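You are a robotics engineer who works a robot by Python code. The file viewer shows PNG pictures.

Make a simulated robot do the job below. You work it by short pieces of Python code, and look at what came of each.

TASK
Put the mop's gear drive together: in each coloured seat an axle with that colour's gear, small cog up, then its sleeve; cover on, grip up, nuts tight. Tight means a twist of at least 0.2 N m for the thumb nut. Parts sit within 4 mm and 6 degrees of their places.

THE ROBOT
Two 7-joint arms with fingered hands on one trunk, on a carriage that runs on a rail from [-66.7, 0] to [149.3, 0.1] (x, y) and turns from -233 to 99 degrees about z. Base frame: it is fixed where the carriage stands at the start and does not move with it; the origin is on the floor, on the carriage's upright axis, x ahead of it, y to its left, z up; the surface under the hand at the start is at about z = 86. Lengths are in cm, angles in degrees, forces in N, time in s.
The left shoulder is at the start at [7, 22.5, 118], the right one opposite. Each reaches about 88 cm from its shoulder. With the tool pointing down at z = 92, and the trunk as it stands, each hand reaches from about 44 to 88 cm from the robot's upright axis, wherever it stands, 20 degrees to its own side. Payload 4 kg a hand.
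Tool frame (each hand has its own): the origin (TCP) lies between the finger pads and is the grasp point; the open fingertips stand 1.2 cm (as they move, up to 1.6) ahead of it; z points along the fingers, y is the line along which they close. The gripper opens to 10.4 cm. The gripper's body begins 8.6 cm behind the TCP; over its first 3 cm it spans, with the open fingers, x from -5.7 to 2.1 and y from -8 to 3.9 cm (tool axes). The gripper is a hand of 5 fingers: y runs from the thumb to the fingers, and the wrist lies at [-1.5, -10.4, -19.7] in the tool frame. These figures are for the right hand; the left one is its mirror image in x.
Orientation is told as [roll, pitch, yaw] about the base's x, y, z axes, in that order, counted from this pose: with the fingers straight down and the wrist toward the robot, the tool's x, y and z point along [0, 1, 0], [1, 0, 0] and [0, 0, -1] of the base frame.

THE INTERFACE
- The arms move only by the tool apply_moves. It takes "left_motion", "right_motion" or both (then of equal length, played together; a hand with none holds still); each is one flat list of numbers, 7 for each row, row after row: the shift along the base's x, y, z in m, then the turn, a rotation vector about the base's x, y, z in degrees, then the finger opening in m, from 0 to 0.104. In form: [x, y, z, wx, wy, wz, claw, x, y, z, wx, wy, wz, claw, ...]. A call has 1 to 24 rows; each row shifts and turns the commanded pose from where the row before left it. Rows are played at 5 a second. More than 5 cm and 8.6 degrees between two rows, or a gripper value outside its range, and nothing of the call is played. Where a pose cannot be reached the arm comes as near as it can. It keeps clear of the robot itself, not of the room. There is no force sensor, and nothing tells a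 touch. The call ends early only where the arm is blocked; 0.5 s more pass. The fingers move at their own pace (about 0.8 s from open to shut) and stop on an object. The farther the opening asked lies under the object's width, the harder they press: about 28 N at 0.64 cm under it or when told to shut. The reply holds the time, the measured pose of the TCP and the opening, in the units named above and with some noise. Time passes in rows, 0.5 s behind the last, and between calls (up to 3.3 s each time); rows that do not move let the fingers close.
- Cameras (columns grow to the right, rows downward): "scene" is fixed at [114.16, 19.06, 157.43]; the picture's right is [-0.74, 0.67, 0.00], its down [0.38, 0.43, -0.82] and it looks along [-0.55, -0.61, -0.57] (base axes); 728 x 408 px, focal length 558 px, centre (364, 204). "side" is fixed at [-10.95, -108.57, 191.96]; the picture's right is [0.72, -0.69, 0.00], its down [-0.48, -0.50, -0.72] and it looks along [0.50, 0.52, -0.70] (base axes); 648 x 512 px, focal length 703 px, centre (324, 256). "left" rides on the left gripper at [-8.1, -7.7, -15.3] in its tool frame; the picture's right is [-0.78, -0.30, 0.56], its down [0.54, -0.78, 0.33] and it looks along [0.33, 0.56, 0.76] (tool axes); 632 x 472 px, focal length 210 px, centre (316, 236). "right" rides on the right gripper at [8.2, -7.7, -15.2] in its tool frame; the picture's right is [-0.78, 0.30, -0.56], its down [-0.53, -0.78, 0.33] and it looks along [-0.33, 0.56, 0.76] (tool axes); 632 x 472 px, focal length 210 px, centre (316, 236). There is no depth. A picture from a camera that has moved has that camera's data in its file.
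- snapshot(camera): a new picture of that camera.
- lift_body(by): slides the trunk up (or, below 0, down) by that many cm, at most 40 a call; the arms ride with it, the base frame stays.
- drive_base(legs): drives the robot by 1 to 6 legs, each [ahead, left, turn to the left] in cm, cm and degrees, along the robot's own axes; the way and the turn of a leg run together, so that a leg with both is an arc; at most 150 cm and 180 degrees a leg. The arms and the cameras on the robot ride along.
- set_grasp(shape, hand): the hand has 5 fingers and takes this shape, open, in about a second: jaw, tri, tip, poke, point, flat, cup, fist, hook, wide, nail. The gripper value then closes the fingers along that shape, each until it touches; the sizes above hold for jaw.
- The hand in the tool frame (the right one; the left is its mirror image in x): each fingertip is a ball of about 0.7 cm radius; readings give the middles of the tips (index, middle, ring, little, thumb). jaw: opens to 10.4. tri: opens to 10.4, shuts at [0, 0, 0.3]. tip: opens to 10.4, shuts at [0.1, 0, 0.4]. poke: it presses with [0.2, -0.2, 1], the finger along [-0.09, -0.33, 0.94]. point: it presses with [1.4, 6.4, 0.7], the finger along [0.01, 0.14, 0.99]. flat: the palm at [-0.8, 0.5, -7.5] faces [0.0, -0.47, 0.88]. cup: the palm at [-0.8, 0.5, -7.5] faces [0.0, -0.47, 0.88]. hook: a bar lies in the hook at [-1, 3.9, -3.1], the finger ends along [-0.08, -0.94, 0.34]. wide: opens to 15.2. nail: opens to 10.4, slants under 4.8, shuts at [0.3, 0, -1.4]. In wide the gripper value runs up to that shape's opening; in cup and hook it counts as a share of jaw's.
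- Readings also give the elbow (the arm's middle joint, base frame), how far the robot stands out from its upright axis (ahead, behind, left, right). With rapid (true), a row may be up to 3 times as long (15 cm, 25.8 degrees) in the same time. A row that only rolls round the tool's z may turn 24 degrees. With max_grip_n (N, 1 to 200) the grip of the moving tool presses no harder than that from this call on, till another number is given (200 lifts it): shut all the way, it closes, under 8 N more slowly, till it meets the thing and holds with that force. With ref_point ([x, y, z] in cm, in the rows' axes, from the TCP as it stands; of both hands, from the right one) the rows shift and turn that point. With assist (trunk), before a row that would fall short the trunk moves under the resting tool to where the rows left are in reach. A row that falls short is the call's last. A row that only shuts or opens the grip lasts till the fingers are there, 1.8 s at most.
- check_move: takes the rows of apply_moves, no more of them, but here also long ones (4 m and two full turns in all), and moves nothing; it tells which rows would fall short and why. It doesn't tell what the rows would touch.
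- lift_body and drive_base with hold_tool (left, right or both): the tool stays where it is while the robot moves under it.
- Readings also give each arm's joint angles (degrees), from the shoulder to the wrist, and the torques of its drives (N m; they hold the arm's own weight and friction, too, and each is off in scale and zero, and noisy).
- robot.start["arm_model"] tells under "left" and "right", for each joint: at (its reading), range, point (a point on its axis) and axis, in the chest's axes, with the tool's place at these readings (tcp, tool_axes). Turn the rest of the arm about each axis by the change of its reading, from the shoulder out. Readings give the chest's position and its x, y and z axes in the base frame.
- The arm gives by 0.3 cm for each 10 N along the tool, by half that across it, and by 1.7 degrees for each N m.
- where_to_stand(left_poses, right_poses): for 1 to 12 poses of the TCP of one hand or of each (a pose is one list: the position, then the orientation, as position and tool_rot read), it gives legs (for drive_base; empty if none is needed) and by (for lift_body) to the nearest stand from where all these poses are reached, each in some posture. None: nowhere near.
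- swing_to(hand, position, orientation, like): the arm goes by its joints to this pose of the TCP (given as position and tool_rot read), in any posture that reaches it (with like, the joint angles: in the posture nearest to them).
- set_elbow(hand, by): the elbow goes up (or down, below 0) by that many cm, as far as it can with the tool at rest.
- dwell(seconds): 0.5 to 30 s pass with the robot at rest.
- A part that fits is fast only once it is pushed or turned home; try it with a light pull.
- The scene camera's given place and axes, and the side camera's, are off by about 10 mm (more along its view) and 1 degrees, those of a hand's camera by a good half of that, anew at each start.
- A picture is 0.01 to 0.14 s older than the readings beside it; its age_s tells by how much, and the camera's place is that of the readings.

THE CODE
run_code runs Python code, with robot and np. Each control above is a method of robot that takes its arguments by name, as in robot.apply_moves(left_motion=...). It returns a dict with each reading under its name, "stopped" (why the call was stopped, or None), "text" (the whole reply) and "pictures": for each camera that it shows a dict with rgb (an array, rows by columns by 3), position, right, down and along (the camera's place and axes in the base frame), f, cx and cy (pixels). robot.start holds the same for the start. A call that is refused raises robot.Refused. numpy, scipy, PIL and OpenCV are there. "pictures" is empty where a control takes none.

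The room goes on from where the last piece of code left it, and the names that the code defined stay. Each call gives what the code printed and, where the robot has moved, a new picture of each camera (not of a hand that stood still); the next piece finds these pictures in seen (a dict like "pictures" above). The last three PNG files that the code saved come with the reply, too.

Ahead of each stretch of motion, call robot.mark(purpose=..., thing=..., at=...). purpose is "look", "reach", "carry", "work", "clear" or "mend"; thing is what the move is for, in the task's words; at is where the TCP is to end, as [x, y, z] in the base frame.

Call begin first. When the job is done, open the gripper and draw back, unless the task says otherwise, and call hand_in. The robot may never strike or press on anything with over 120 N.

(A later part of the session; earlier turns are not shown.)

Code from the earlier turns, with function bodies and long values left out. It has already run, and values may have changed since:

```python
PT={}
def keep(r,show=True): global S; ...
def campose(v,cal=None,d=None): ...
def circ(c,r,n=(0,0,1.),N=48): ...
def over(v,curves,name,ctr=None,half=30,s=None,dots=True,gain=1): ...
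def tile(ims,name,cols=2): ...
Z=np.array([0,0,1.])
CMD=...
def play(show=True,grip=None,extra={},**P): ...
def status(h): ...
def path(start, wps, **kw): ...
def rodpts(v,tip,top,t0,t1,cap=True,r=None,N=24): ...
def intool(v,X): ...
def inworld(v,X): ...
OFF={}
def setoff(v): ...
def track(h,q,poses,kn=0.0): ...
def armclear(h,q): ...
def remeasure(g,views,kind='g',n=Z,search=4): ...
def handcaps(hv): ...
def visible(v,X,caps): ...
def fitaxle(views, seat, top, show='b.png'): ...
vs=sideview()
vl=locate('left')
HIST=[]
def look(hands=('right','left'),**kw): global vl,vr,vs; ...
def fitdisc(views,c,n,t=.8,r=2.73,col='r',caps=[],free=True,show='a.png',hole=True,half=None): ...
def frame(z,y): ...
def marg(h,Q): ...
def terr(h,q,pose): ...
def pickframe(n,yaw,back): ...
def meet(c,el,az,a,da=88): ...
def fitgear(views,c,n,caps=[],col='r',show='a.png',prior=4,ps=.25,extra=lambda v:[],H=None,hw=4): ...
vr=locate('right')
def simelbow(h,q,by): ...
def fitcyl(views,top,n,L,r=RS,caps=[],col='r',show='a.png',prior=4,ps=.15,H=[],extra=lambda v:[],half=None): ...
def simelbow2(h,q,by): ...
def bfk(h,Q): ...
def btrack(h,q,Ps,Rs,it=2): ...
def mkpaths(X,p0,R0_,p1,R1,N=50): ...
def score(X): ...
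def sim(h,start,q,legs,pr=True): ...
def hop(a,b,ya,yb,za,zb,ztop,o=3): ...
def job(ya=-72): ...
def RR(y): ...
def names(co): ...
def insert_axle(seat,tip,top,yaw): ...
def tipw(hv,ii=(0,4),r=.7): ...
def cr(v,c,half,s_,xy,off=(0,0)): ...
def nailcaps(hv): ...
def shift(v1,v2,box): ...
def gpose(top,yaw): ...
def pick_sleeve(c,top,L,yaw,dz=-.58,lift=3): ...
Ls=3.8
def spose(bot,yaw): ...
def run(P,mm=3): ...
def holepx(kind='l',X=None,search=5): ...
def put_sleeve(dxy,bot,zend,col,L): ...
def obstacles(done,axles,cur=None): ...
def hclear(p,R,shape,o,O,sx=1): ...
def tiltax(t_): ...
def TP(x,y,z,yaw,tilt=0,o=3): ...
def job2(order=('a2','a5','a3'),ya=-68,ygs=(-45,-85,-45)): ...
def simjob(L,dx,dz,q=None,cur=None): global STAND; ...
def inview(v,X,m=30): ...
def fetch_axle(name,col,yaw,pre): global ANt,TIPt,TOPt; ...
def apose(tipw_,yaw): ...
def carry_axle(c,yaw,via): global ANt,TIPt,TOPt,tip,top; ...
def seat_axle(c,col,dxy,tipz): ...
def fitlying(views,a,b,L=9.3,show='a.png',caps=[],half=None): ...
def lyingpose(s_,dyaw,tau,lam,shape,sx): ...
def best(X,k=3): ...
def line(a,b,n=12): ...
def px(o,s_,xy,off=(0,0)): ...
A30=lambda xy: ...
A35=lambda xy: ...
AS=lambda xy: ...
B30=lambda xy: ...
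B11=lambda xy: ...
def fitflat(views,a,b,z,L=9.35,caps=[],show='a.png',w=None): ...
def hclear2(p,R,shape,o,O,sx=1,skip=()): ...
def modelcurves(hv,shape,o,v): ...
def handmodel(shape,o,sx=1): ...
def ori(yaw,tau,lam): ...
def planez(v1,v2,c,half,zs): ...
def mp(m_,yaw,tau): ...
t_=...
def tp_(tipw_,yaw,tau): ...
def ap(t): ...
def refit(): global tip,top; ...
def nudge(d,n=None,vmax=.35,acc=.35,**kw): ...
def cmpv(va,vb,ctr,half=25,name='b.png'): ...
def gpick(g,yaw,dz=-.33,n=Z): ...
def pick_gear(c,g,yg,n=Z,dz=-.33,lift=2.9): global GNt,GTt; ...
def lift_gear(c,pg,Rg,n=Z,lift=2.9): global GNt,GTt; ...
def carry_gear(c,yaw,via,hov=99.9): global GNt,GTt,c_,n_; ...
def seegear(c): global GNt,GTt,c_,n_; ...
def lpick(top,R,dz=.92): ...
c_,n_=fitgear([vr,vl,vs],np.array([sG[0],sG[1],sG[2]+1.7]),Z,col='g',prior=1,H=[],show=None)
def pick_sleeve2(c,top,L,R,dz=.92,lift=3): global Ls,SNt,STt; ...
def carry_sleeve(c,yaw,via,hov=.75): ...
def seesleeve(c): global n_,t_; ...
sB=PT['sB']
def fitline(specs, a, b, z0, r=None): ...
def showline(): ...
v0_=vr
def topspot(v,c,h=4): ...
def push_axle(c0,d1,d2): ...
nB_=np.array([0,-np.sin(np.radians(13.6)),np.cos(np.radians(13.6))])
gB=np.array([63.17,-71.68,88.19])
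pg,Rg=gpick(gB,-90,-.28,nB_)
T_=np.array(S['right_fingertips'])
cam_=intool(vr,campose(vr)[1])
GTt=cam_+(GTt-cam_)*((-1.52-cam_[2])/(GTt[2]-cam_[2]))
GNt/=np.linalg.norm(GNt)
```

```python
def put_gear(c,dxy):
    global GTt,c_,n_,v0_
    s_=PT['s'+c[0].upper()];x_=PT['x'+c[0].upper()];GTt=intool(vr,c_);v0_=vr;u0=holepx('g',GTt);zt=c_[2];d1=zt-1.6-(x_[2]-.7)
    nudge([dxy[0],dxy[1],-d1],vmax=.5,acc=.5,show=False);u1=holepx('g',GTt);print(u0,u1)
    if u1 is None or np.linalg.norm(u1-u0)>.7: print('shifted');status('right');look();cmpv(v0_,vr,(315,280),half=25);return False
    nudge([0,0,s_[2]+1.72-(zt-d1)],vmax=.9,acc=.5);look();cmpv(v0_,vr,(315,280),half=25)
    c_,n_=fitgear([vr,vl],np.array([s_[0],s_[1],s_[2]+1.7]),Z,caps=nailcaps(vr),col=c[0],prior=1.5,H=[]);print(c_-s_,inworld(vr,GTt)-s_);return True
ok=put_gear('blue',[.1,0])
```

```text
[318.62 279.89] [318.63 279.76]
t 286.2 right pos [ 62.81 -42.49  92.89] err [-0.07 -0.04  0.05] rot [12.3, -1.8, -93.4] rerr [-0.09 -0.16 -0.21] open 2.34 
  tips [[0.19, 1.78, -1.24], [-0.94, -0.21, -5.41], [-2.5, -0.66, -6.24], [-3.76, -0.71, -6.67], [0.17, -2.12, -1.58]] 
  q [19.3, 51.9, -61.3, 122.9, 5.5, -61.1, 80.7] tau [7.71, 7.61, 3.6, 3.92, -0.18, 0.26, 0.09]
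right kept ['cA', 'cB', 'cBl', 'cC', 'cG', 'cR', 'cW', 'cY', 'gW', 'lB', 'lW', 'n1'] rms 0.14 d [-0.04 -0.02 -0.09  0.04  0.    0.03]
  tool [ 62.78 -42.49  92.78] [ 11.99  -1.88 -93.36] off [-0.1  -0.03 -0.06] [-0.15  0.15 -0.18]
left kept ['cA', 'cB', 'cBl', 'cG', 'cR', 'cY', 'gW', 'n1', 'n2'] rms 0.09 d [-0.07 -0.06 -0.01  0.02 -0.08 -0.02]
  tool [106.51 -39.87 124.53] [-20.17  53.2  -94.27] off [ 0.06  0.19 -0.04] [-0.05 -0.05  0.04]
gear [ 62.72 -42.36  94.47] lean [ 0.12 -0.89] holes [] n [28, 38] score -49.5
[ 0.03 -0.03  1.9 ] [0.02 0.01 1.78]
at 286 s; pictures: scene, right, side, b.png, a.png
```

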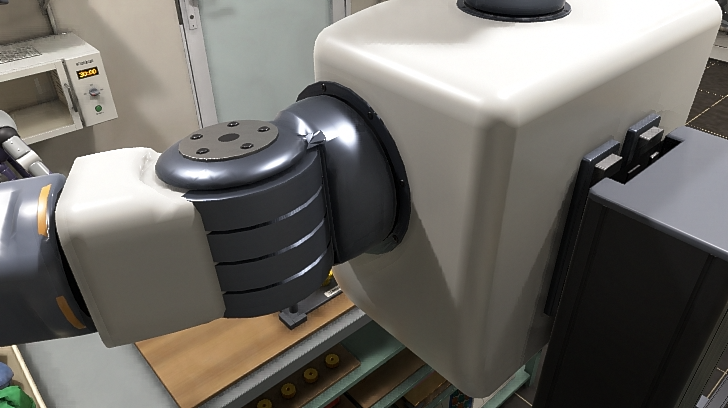

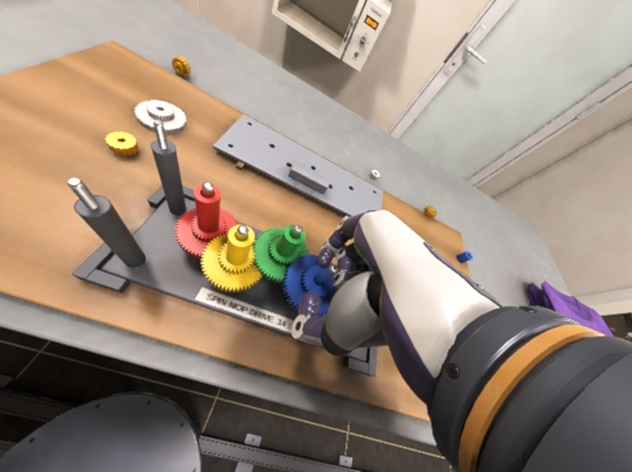

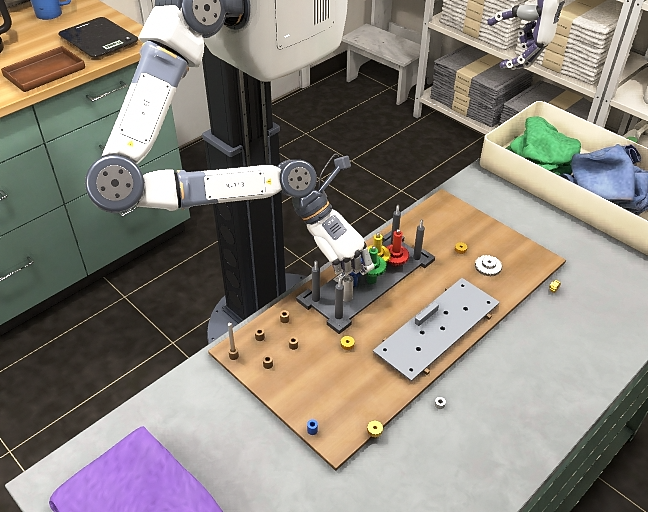

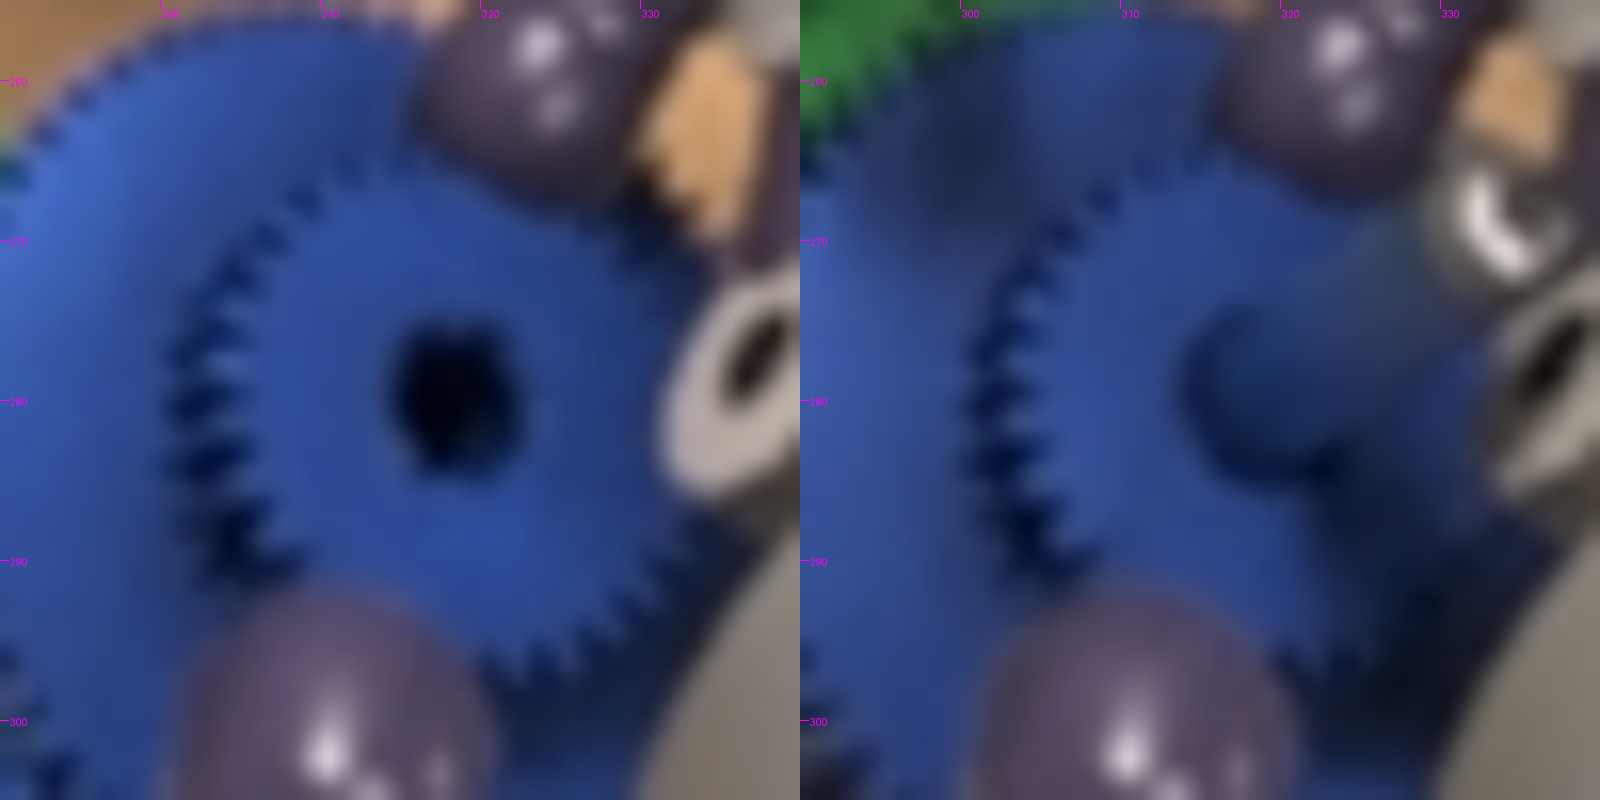

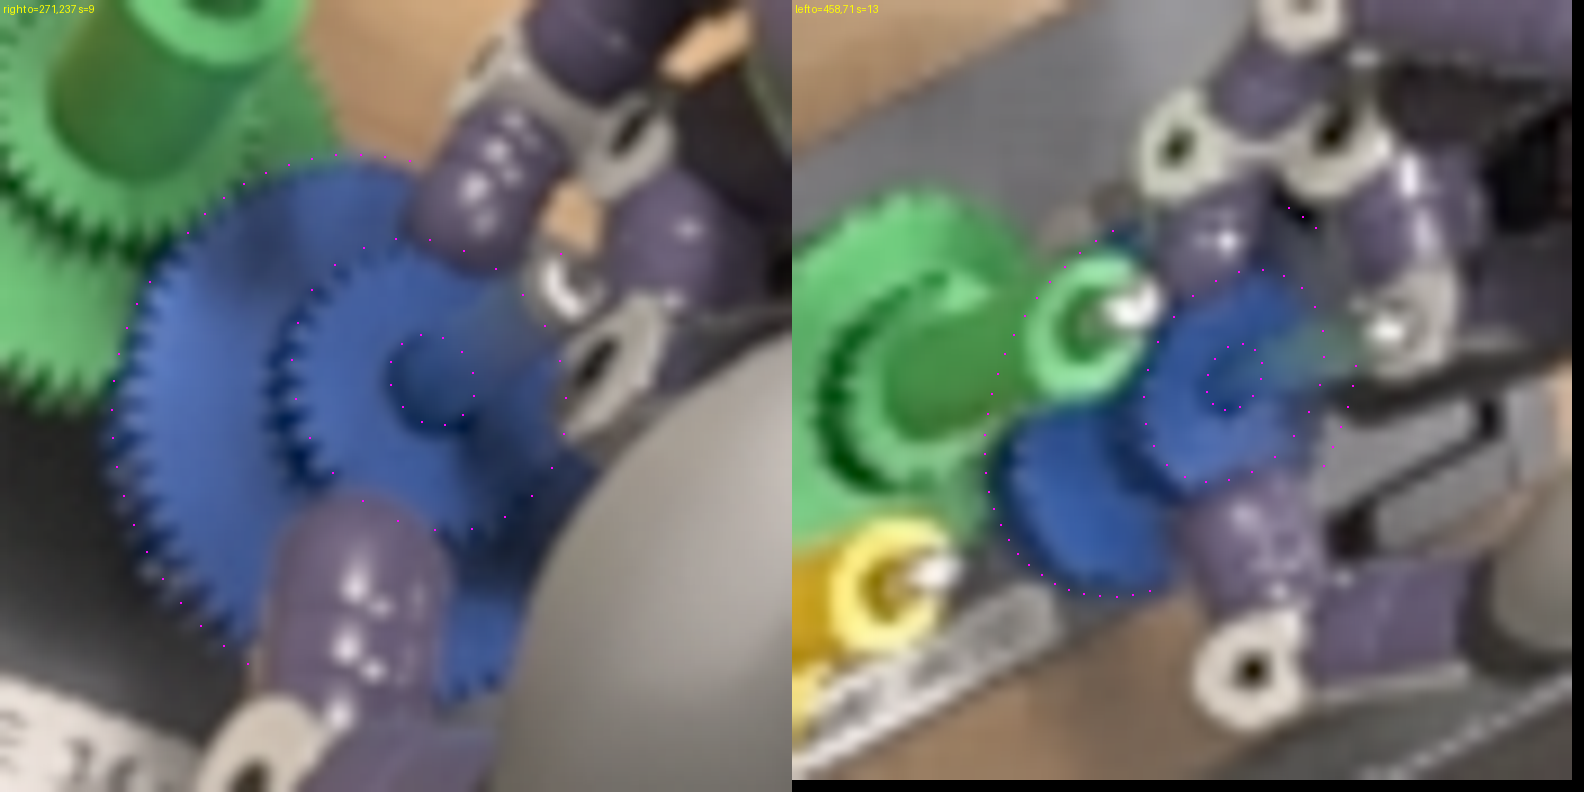

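```python
pc,Rc=CMD['right'][:2];lB=PT['lB'];O=obstacles('RYG',['a3'],'B');OFF['right']=(np.array([-.12,0,-.1]),np.eye(3))
for ys in(-70,-85,-100):
    Rs=ori(ys,10,0);pg,Rg=lpick(lB,Rs,.82)
    P=path(CMD['right'],[(np.array([pc[0]-.1,pc[1],100.3]),Rc,None),(np.array([50,-51,100.3]),ori((ys-93)/2,10,0),None),(pg+[1,.5,7],Rg,None),(pg+Z*3.5,Rg,None),(pg,Rg,None)],vmax=4,acc=1.2,rnd=2.5)
    Rb=ori(-92,10,0);pb,_=lpick(np.array([62.7,-42.3,96.3]),Rb,.82)
    P2=path(list(P[-1]),[(pg+Z*5,Rg,None),(np.array([52,-50,102]),Rb,None),(pb+Z*5,Rb,None),(pb,Rb,None)])
    Q=track('right',S['right_joint angles'],P+P2)
    print(ys,Q[len(P)-1].round(),Q[-1].round(),'marg %.1f %.1f j2 %.0f'%(marg('right',Q[:len(P)]),marg('right',Q[len(P):]),Q[:,1].max()),'arm %.1f'%min(armclear('right',q)[0] for q in Q),min(hclear(p,R,'nail',3.6,obstacles('RYG',['a3'])) for p,R,o in P),hclear(pb,Rb,'tip',3.2,obstacles('RYG',['a3'])))
```

```text
-70 [ 43.  48. -55.  45. 107. -44. -47.] [ 32.  55. -71. 127.  12. -66.  83.] marg 13.2 12.8 j2 70 arm 5.9 (1.79, 'wG', [0.2, 2.6, -1.4]) (1.99, 'lG', [0.1, 2.5, 0.1])
-85 [ 40.  53. -57.  57.  93. -32. -17.] [ 29.  55. -67. 127.  12. -66.  81.] marg 13.1 12.8 j2 69 arm 5.9 (1.79, 'wG', [0.2, 2.6, -1.4]) (1.99, 'lG', [0.1, 2.5, 0.1])
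-100 [ 38.  55. -58.  65.  66. -29.  22.] [ 25.  53. -62. 127.  12. -67.  78.] marg 12.9 12.8 j2 68 arm 5.9 (1.79, 'wG', [0.2, 2.6, -1.4]) (1.99, 'lG', [0.1, 2.5, 0.1])
at 286 s; pictures: none, as the robot has not moved
```

```python
ys=-95;Rs=ori(ys,10,0);pg,Rg=lpick(lB,Rs,.82)
robot.mark(purpose='clear',thing='blue gear',at=[pc[0],pc[1],100])
play(right=[(pc,Rc,3.6)],show=False)
robot.mark(purpose='reach',thing='blue sleeve',at=list(pg))
P=path(CMD['right'],[(np.array([pc[0]-.1,pc[1],100.3]),Rc,None),(np.array([50,-51,100.3]),ori((ys-93)/2,10,0),None),(pg+[1,.5,7],Rg,None),(pg+Z*3.3,Rg,None)],vmax=4,acc=1.2,rnd=2.5)
if run(P):
    r=keep(robot.set_grasp(shape='tip',hand='right'),False);CMD['right'][2]=10.4;look()
    V=[v for v in(vr,vl,vs) if inview(v,lB) and visible(v,lB[None],handcaps(vr))[0]];X=remeasure(lB,V,'l');print(X-lB,[v['cam'] for v in V])
    c_,n_=fitgear([vl,vs],np.array([sB[0],sB[1],sB[2]+1.7]),Z,col='b',prior=1,H=[],show='b.png');print(c_-sB)
    tile([over(v,[circ(X,.88,N=16),circ(X-Z*1.95,.88,N=16)],None,ctr=X,half=h_,gain=1.3) for v,h_ in((vr,50),(vs,33))],'a.png')
```

```text
15 [ 40.  58. -58.  68.  73. -32.  13.] marg 13.1 j2 67 clear 5.9 every row is in reach
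t 290.9 right pos [ 33.21 -61.25  92.02] err [-0.22 -0.11  0.02] rot [10.3, 0.0, -95.1] rerr [-0.03 -0.3  -0.1 ] open 3.64 
  tips [[0.22, 2.47, -1.4], [-1.01, -0.32, -4.71], [-2.52, -0.7, -5.56], [-3.66, -0.83, -6.23], [0.23, -2.61, -1.52]] 
  q [39.5, 57.7, -56.6, 67.5, 74.1, -32.2, 12.1] tau [14.19, 12.5, 6.01, 1.37, 0.18, 0.73, 0.11]
right kept ['cC', 'cD', 'cW', 'lB', 'lW', 'n2', 'n3'] rms 0.13 d [ 0.04  0.06  0.02  0.08 -0.05  0.02]
  tool [ 33.23 -61.12  91.89] [ 10.19   0.01 -95.13] off [-0.2   0.02 -0.11] [-0.   -0.19 -0.13]
left kept ['cA', 'cB', 'cBl', 'cG', 'cR', 'cY', 'gW', 'n1', 'n2', 'sW'] rms 0.10 d [-0.08 -0.05 -0.09  0.02 -0.02 -0.01]
  tool [106.45 -39.94 124.64] [-20.07  53.35 -94.17] off [0.01 0.12 0.07] [ 0.09 -0.12  0.06]
[ 0.01 -0.01  0.  ] ['right']
gear [ 62.71 -42.38  94.44] lean [0.77 1.11] holes [] n [60, 60] score -138.8
[ 0.01 -0.05  1.87]
at 293 s; pictures: scene, right, side, b.png, a.png
```

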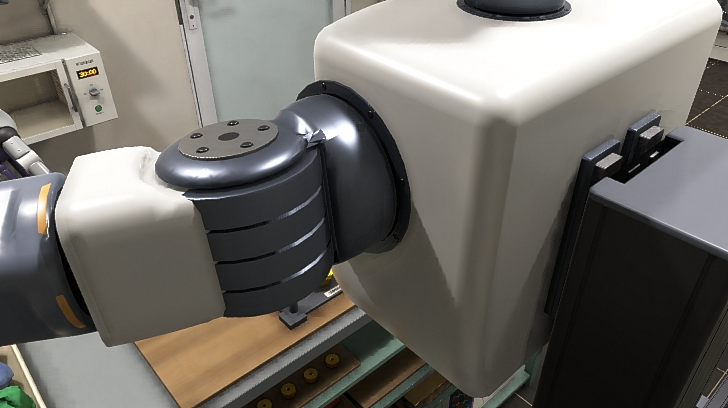

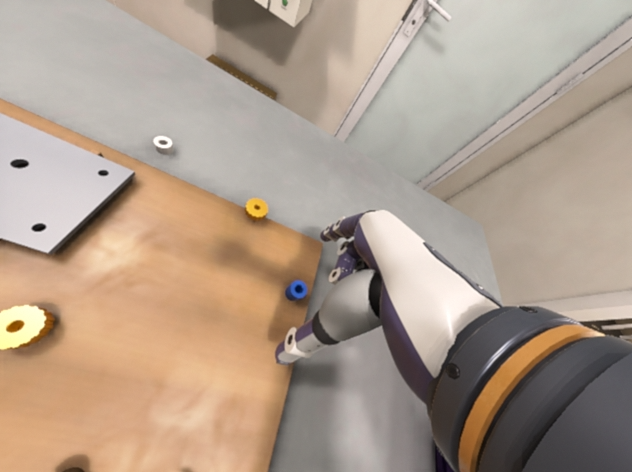

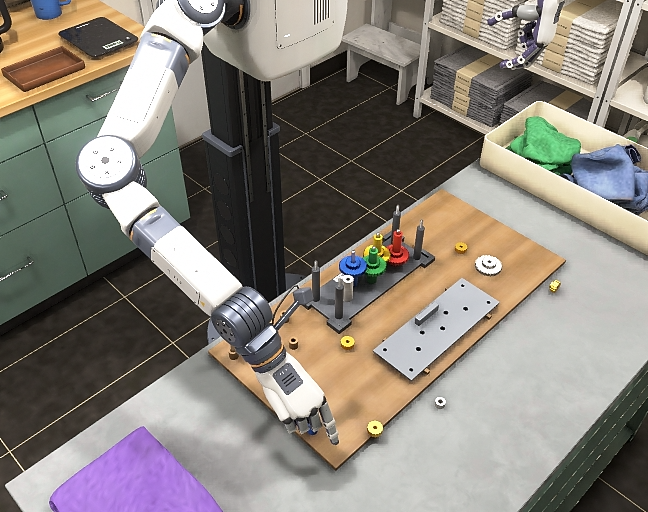

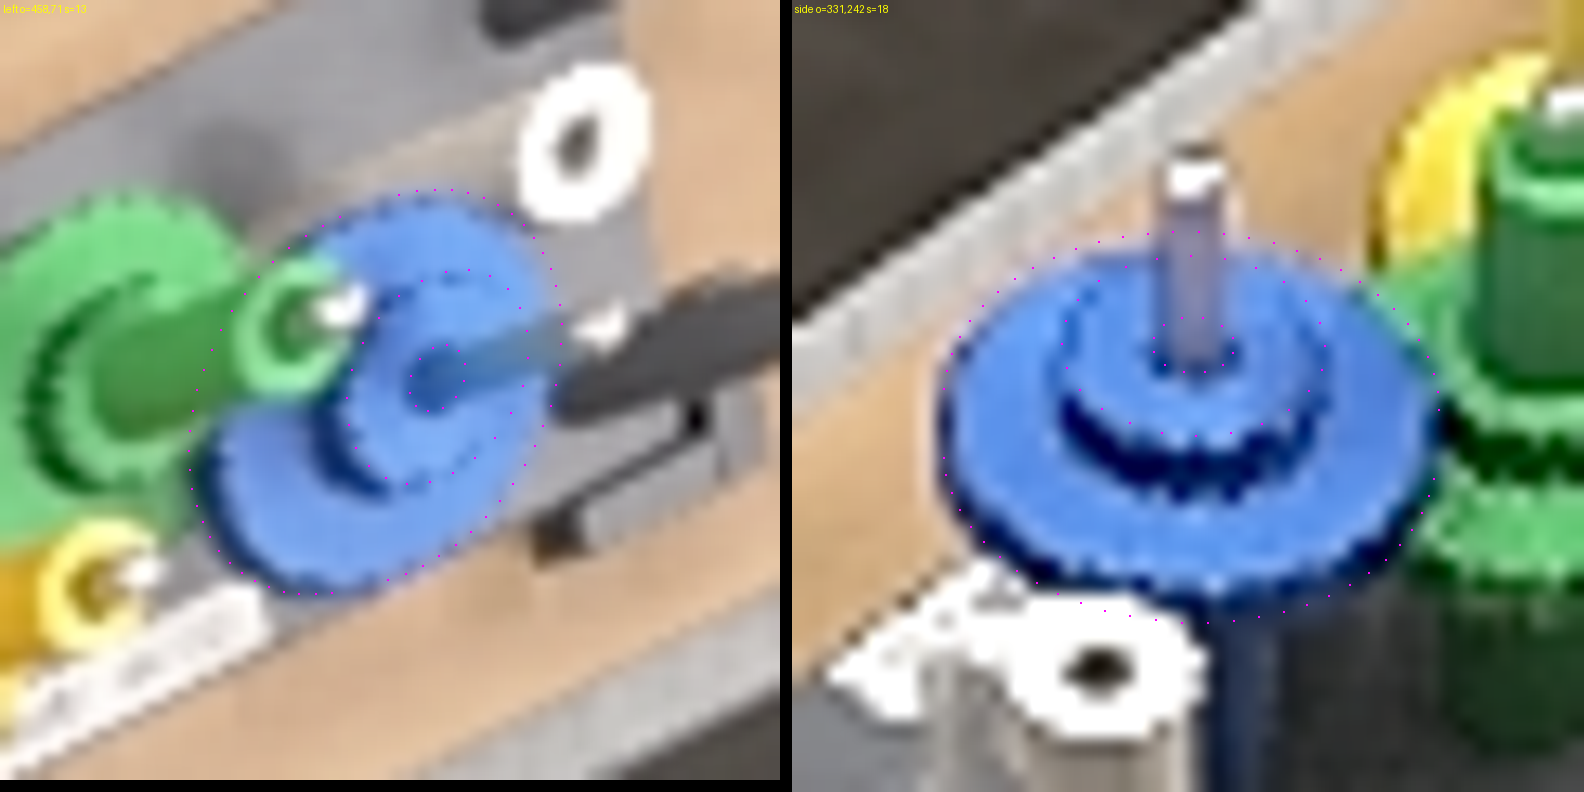

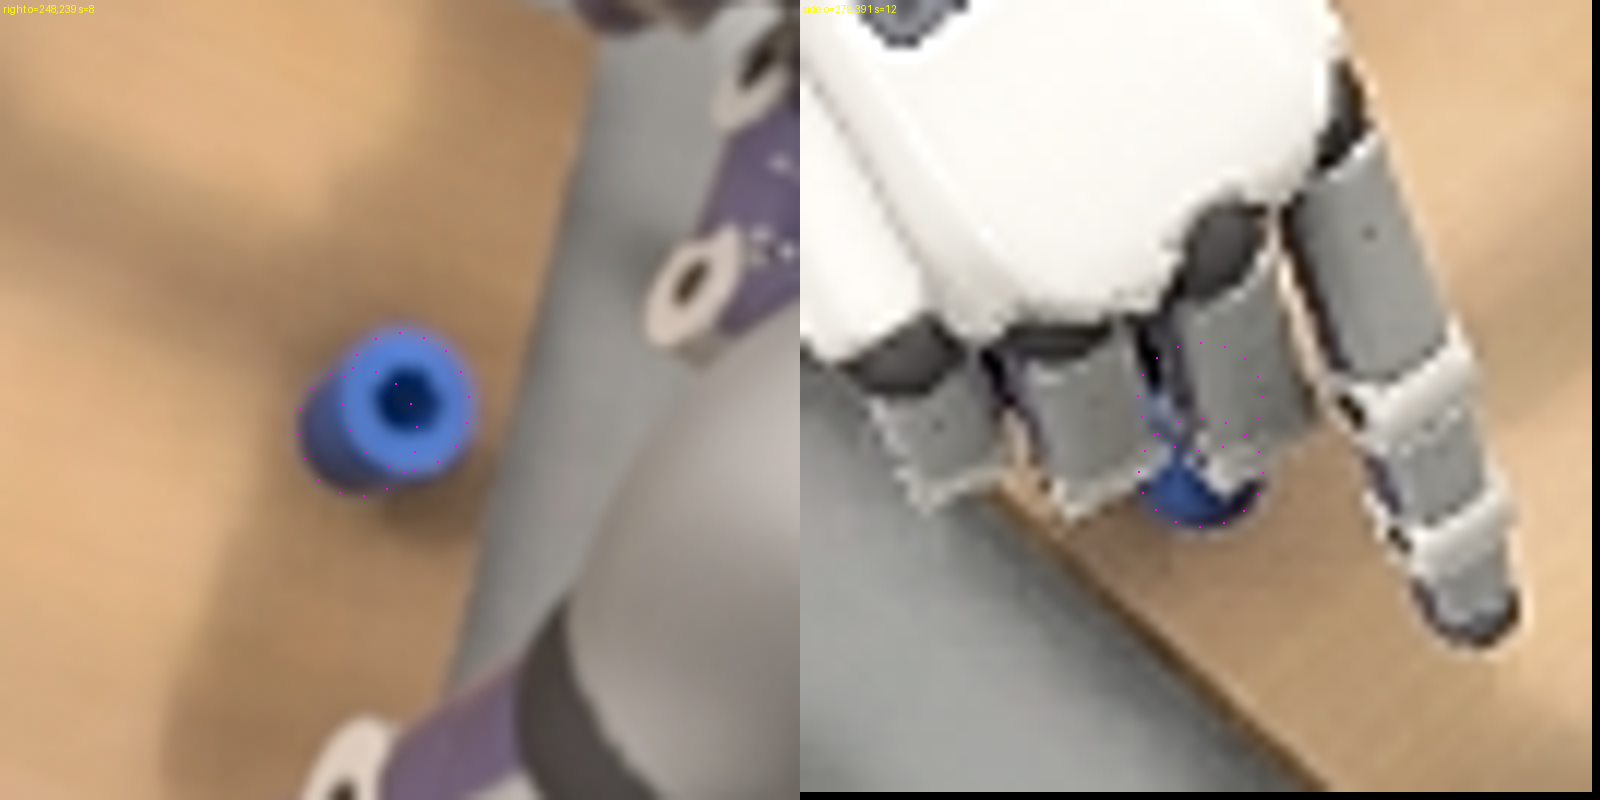

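```python
def lpick(top,R,dz=.92): return top-Z*dz-R@np.array([.03,-.1,.34])-OFF['right'][0],R@OFF['right'][1].T
pick_sleeve2('blue',X,1.95,Rs,dz=.8)
```

```text
[ 33.58 -61.2   88.68]
t 299.6 right pos [ 33.56 -61.08  91.72] err [-0.02  0.12  0.04] rot [10.3, 0.0, -95.1] rerr [-0.03 -0.3  -0.1 ] open 1.09 
  tips [[0.12, 1.2, 0.49], [-0.77, -0.08, -5.87], [-2.53, -0.51, -6.51], [-3.65, -0.54, -7.03], [0.01, -1.59, 0.28]] 
  q [38.9, 57.2, -55.9, 67.5, 73.1, -32.2, 12.6] tau [14.96, 12.5, 5.95, 0.88, 0.34, 0.59, 0.02]
right kept ['cC', 'cD', 'cW', 'lW', 'n2', 'n3'] rms 0.13 d [-0.01  0.06 -0.03 -0.01 -0.06  0.03]
  tool [ 33.43 -61.16  91.67] [ 10.07   0.05 -95.12] off [-0.14  0.03 -0.02] [ 0.04 -0.07 -0.12]
left kept ['cA', 'cB', 'cBl', 'cG', 'cR', 'cY', 'gW', 'n1', 'n2', 'sW'] rms 0.08 d [-0.08 -0.05 -0.09  0.02 -0.02 -0.02]
  tool [106.45 -39.93 124.63] [-20.08  53.35 -94.17] off [0.01 0.13 0.06] [ 0.09 -0.12  0.07]
cyl top [ 33.52 -61.12  92.11] bottom [ 33.49 -61.09  90.17] lean [ 0.82 -1.05] n [19, 0] score -22.9
[ 0.15 -0.05 -0.43] [ 0.19  0.02 -0.98] 1
at 300 s; pictures: scene, right, side, a.png
```

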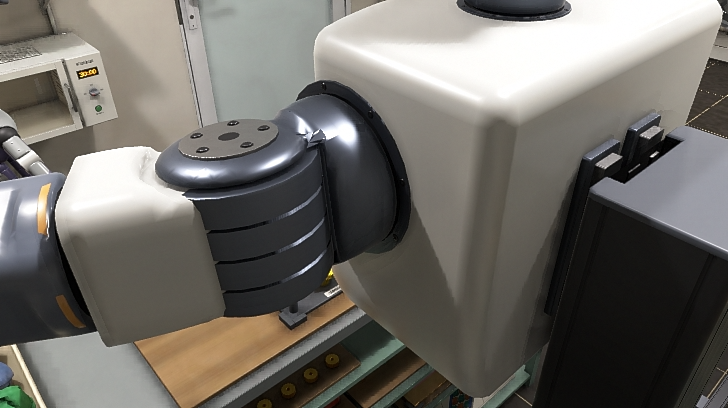

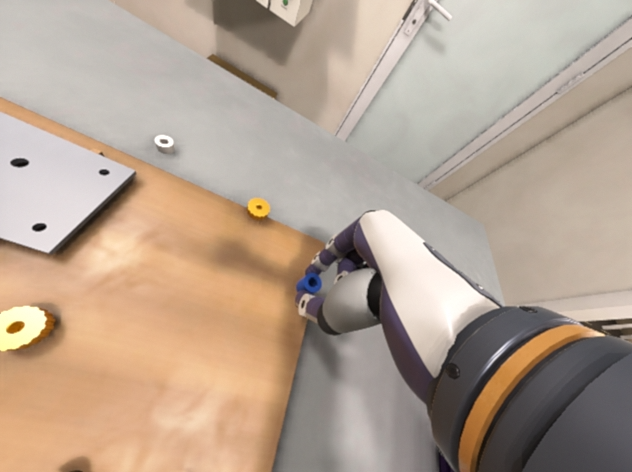

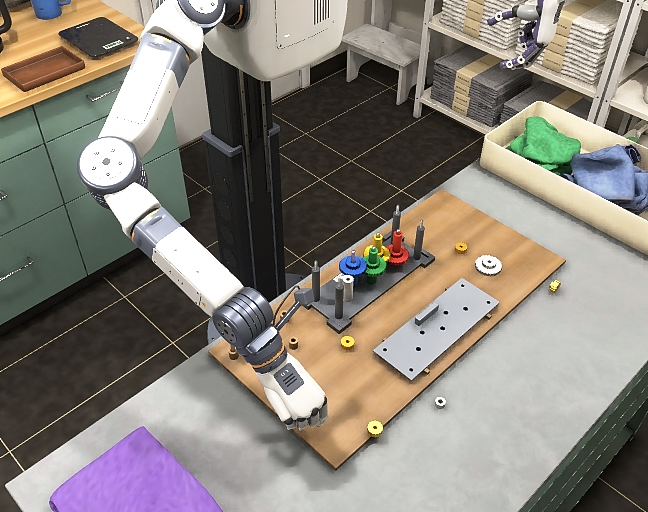

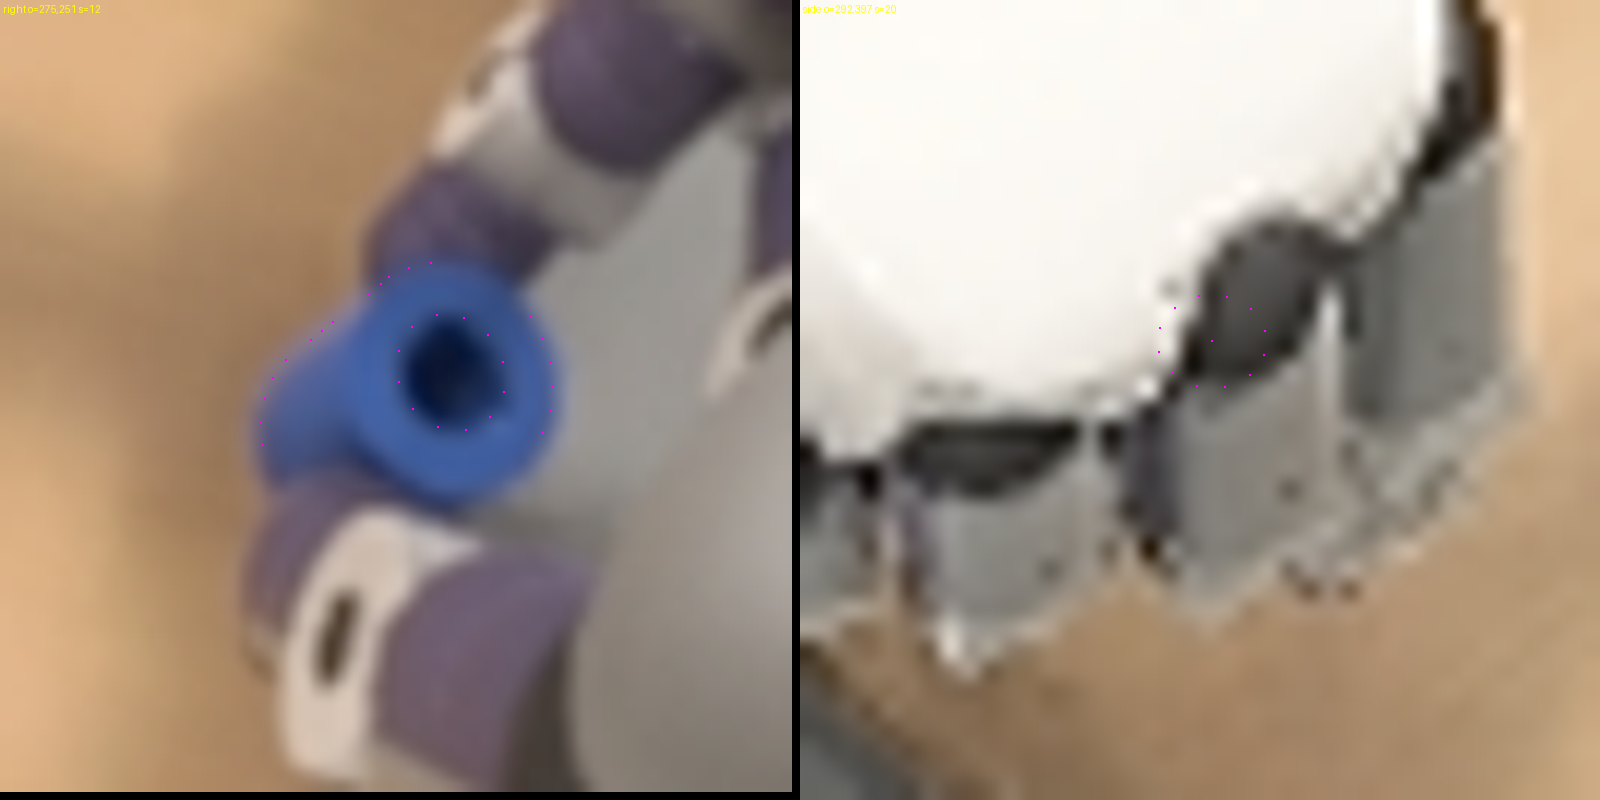

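```python
carry_sleeve('blue',-92,[(36,-59.5,95,-95),(49,-51.3,100.3,-93)])
```

```text
[[33.9, -60.9, 90.8], [34.7, -60.4, 92.4], [36.1, -59.5, 94.5], [38.4, -58.0, 96.0], [41.0, -56.3, 97.1], [43.6, -54.7, 98.1], [46.2, -53.0, 99.2], [48.9, -51.4, 100.1], [51.6, -49.6, 100.2], [54.3, -47.8, 100.1], [57.0, -46.1, 99.9], [59.7, -44.3, 99.8], [62.0, -42.8, 99.7], [62.8, -42.3, 98.8], [62.8, -42.3, 98.2]] (1.53, 'xB', [0.0, 1.4, 0.4])
15 [ 26.  55. -59. 132.  16. -70.  77.] marg 11.0 j2 69 clear 9.3 every row is in reach
t 302.9 right pos [ 62.62 -42.33  99.67] err [-0.07  0.   -0.02] rot [11.1, -1.1, -92.3] rerr [-0.18 -0.12 -0.21] open 1.29 
  tips [[0.11, 1.22, 0.39], [-0.79, -0.42, -5.41], [-2.48, -0.56, -6.12], [-3.83, -0.58, -6.72], [0.01, -1.59, 0.28]] 
  q [25.7, 55.1, -59.1, 132.1, 15.3, -70.3, 77.7] tau [9.1, 7.11, 4.41, 3.85, -0.27, 0.39, 0.05]
right kept ['cA', 'cB', 'cBl', 'cC', 'cG', 'cR', 'cW', 'cY', 'gW', 'lW', 'n1'] rms 0.15 d [-0.1   0.07 -0.05 -0.03  0.02  0.01]
  tool [ 62.58 -42.29  99.61] [ 10.96  -1.13 -92.45] off [-0.11  0.05 -0.08] [-0.2   0.03 -0.36]
left kept ['cA', 'cB', 'cBl', 'cG', 'cR', 'cY', 'gW', 'n1', 'n2', 'sW'] rms 0.08 d [-0.07 -0.05 -0.08  0.03 -0.03 -0.01]
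  tool [106.42 -39.92 124.64] [-20.04  53.34 -94.15] off [-0.02  0.14  0.07] [ 0.08 -0.14  0.06]
cyl top [ 62.66 -42.11 100.08] bottom [ 62.67 -42.11  98.13] lean [-0.18  0.06] n [20, 22, 4] score -39.5
[ 0.16 -0.17 -0.45] [ 0.19  0.02 -0.98] 2 bottom-axle [-0.02  0.2   0.75] (by old fit [-0.04  0.07  0.73] )
at 303 s; pictures: scene, right, side, a.png
```

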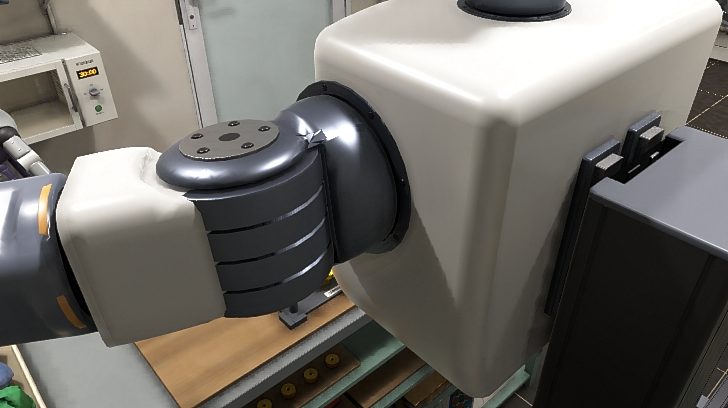

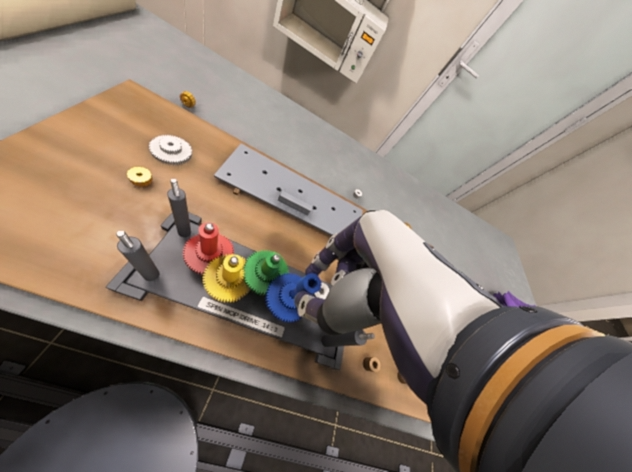

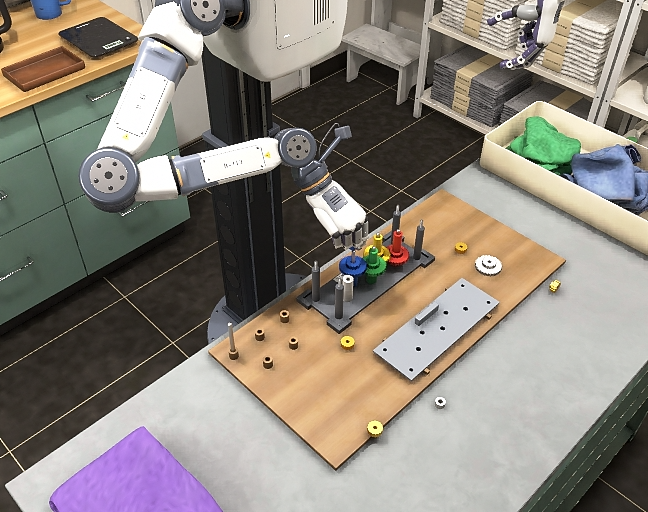

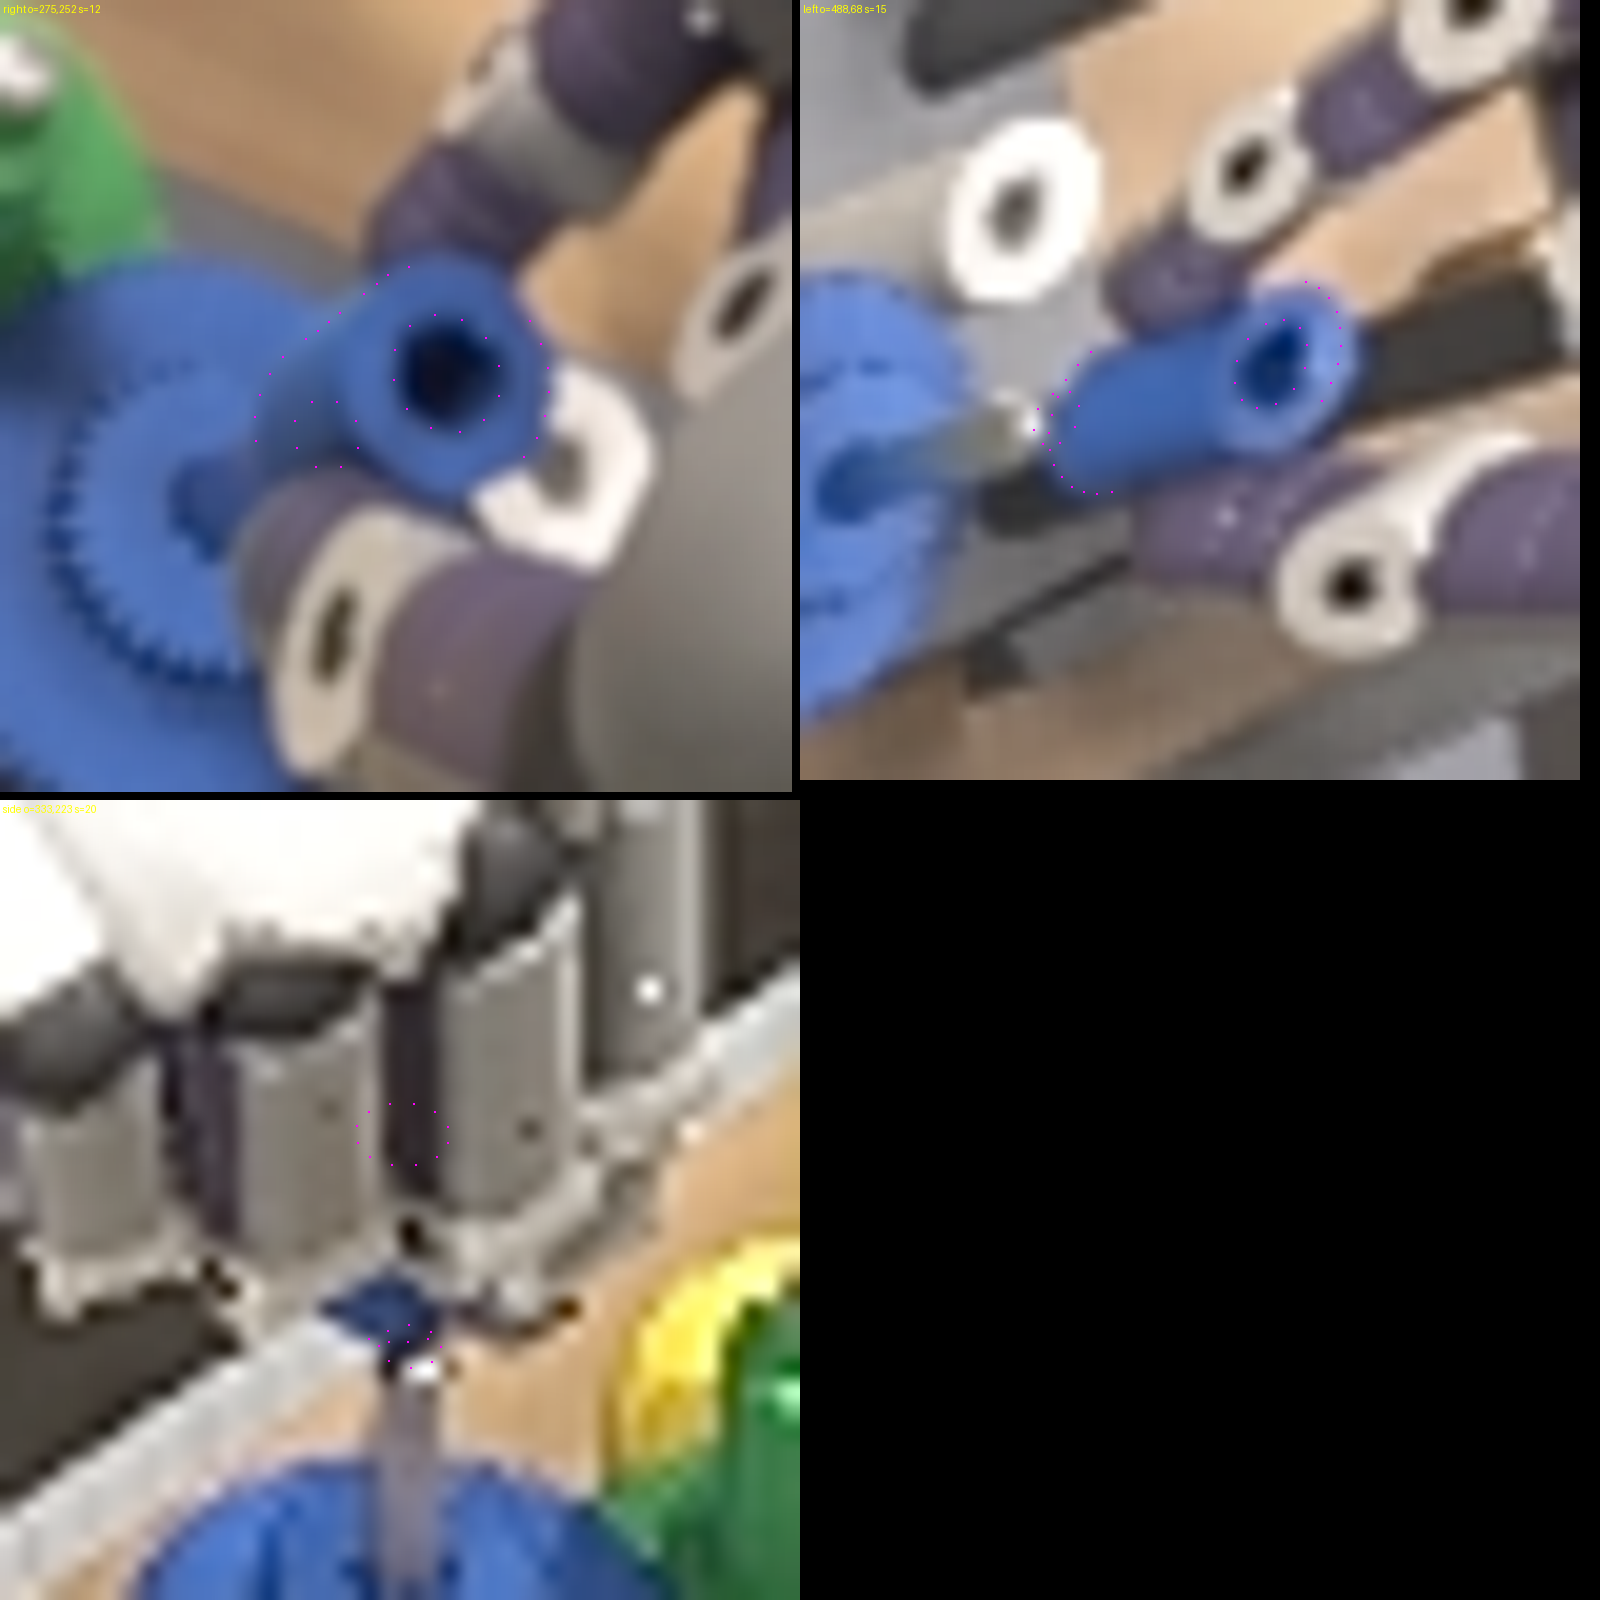

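```python
h_=HIST[-2];a_=fitaxle([h_['vl'],h_['vs']],sB+Z*1.8,PT['xB'],show=None);a2_=fitaxle([vl,vs],sB+Z*1.8,PT['xB'],show=None)
b_=t_-n_*Ls
tile([over(v,[rodpts(v,PT['xB'],sB,.3,3,True,N=8)[0],np.linspace(b_,b_-Z*3,16),circ(b_,.86,N=20),circ(t_,.86,N=20)],None,ctr=b_,half=20,gain=1.3) for v in(vl,vs)],'a.png')
```

```text
axle top [ 62.62 -42.23  97.45] from seat [-0.08  0.1   3.08]
axle top [ 62.74 -42.26  97.21] from seat [0.04 0.07 2.84]
at 303 s; pictures: a.png
```

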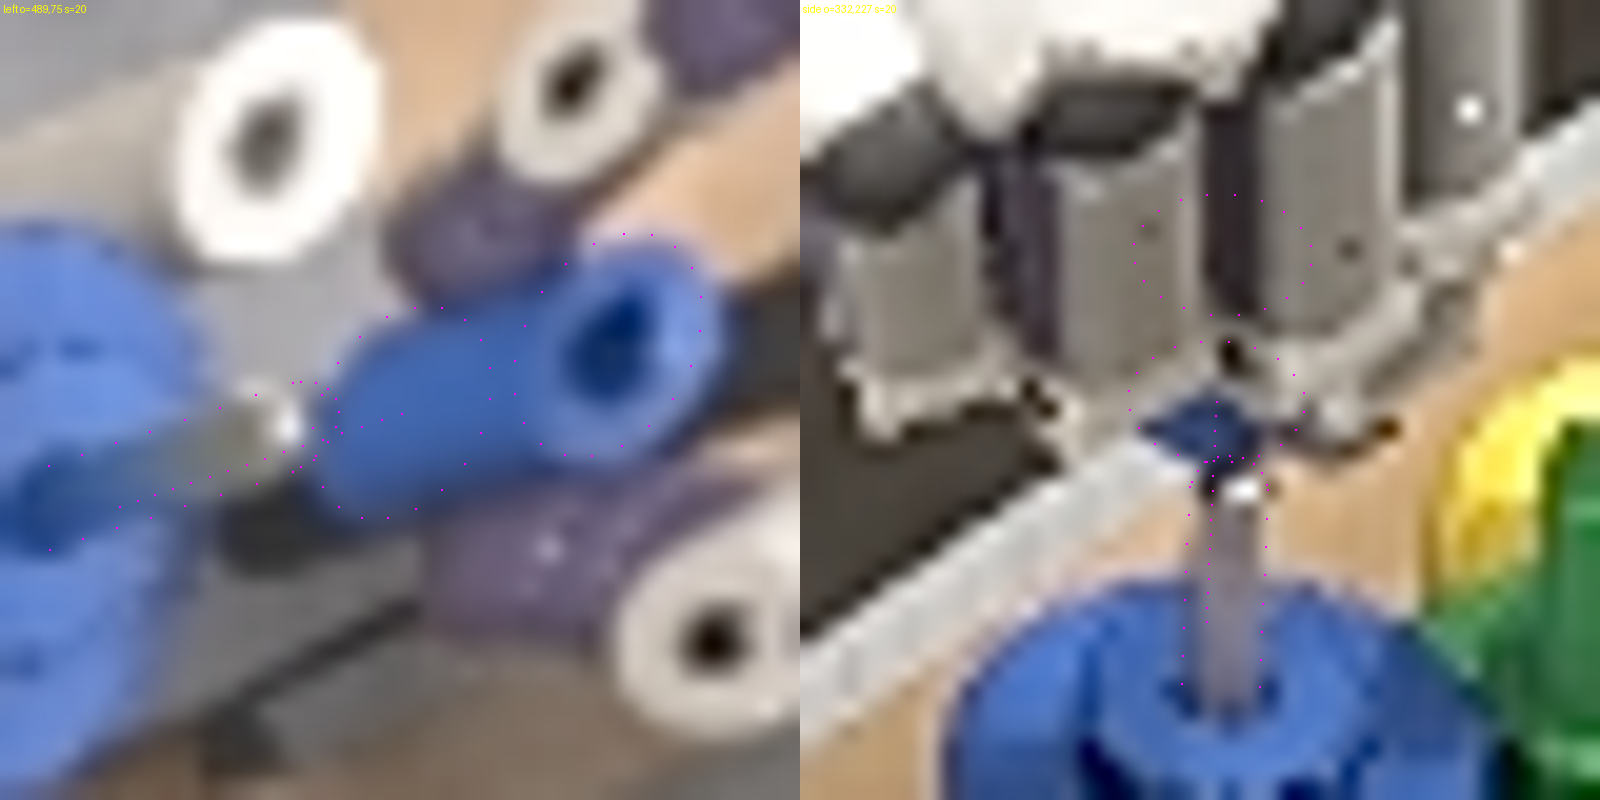

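```python
STt,SNt=intool(vr,t_),n_@vr['tR']
ok=put_sleeve([.06,-.14],98.13,94.42,'blue',1.95)
```

```text
hole [312.45 283.17] [312.46 283.14]
t 306.6 right pos [ 62.65 -42.54  95.96] err [-0.1  -0.07 -0.02] rot [11.1, -1.1, -92.3] rerr [-0.18 -0.12 -0.21] open 3.05 
  tips [[0.02, 2.37, 0.41], [-0.91, -0.32, -4.74], [-2.49, -0.67, -5.61], [-3.57, -0.79, -6.22], [-0.02, -2.45, 0.28]] 
  q [22.4, 53.5, -60.4, 127.1, 10.7, -65.6, 78.2] tau [9.19, 8.12, 4.06, 4.46, -0.26, 0.28, 0.08]
right kept ['cA', 'cB', 'cBl', 'cC', 'cG', 'cR', 'cW', 'cY', 'gW', 'lW', 'n1'] rms 0.16 d [-0.06 -0.09  0.02  0.03 -0.05  0.01]
  tool [ 62.59 -42.5   95.87] [ 11.01  -1.18 -92.36] off [-0.15 -0.03 -0.11] [-0.25 -0.03 -0.27]
left kept ['cA', 'cB', 'cBl', 'cG', 'cR', 'cY', 'gW', 'n1', 'n2'] rms 0.09 d [-0.08 -0.04 -0.05  0.06 -0.04  0.  ]
  tool [106.46 -39.93 124.6 ] [-20.08  53.31 -94.19] off [0.01 0.14 0.03] [ 0.05 -0.12  0.05]
cyl top [ 62.71 -42.3   96.27] bottom [ 62.7  -42.32  94.32] lean [0.53 0.87] n [39, 42] score -36.8
at 307 s; pictures: scene, right, side, a.png
```

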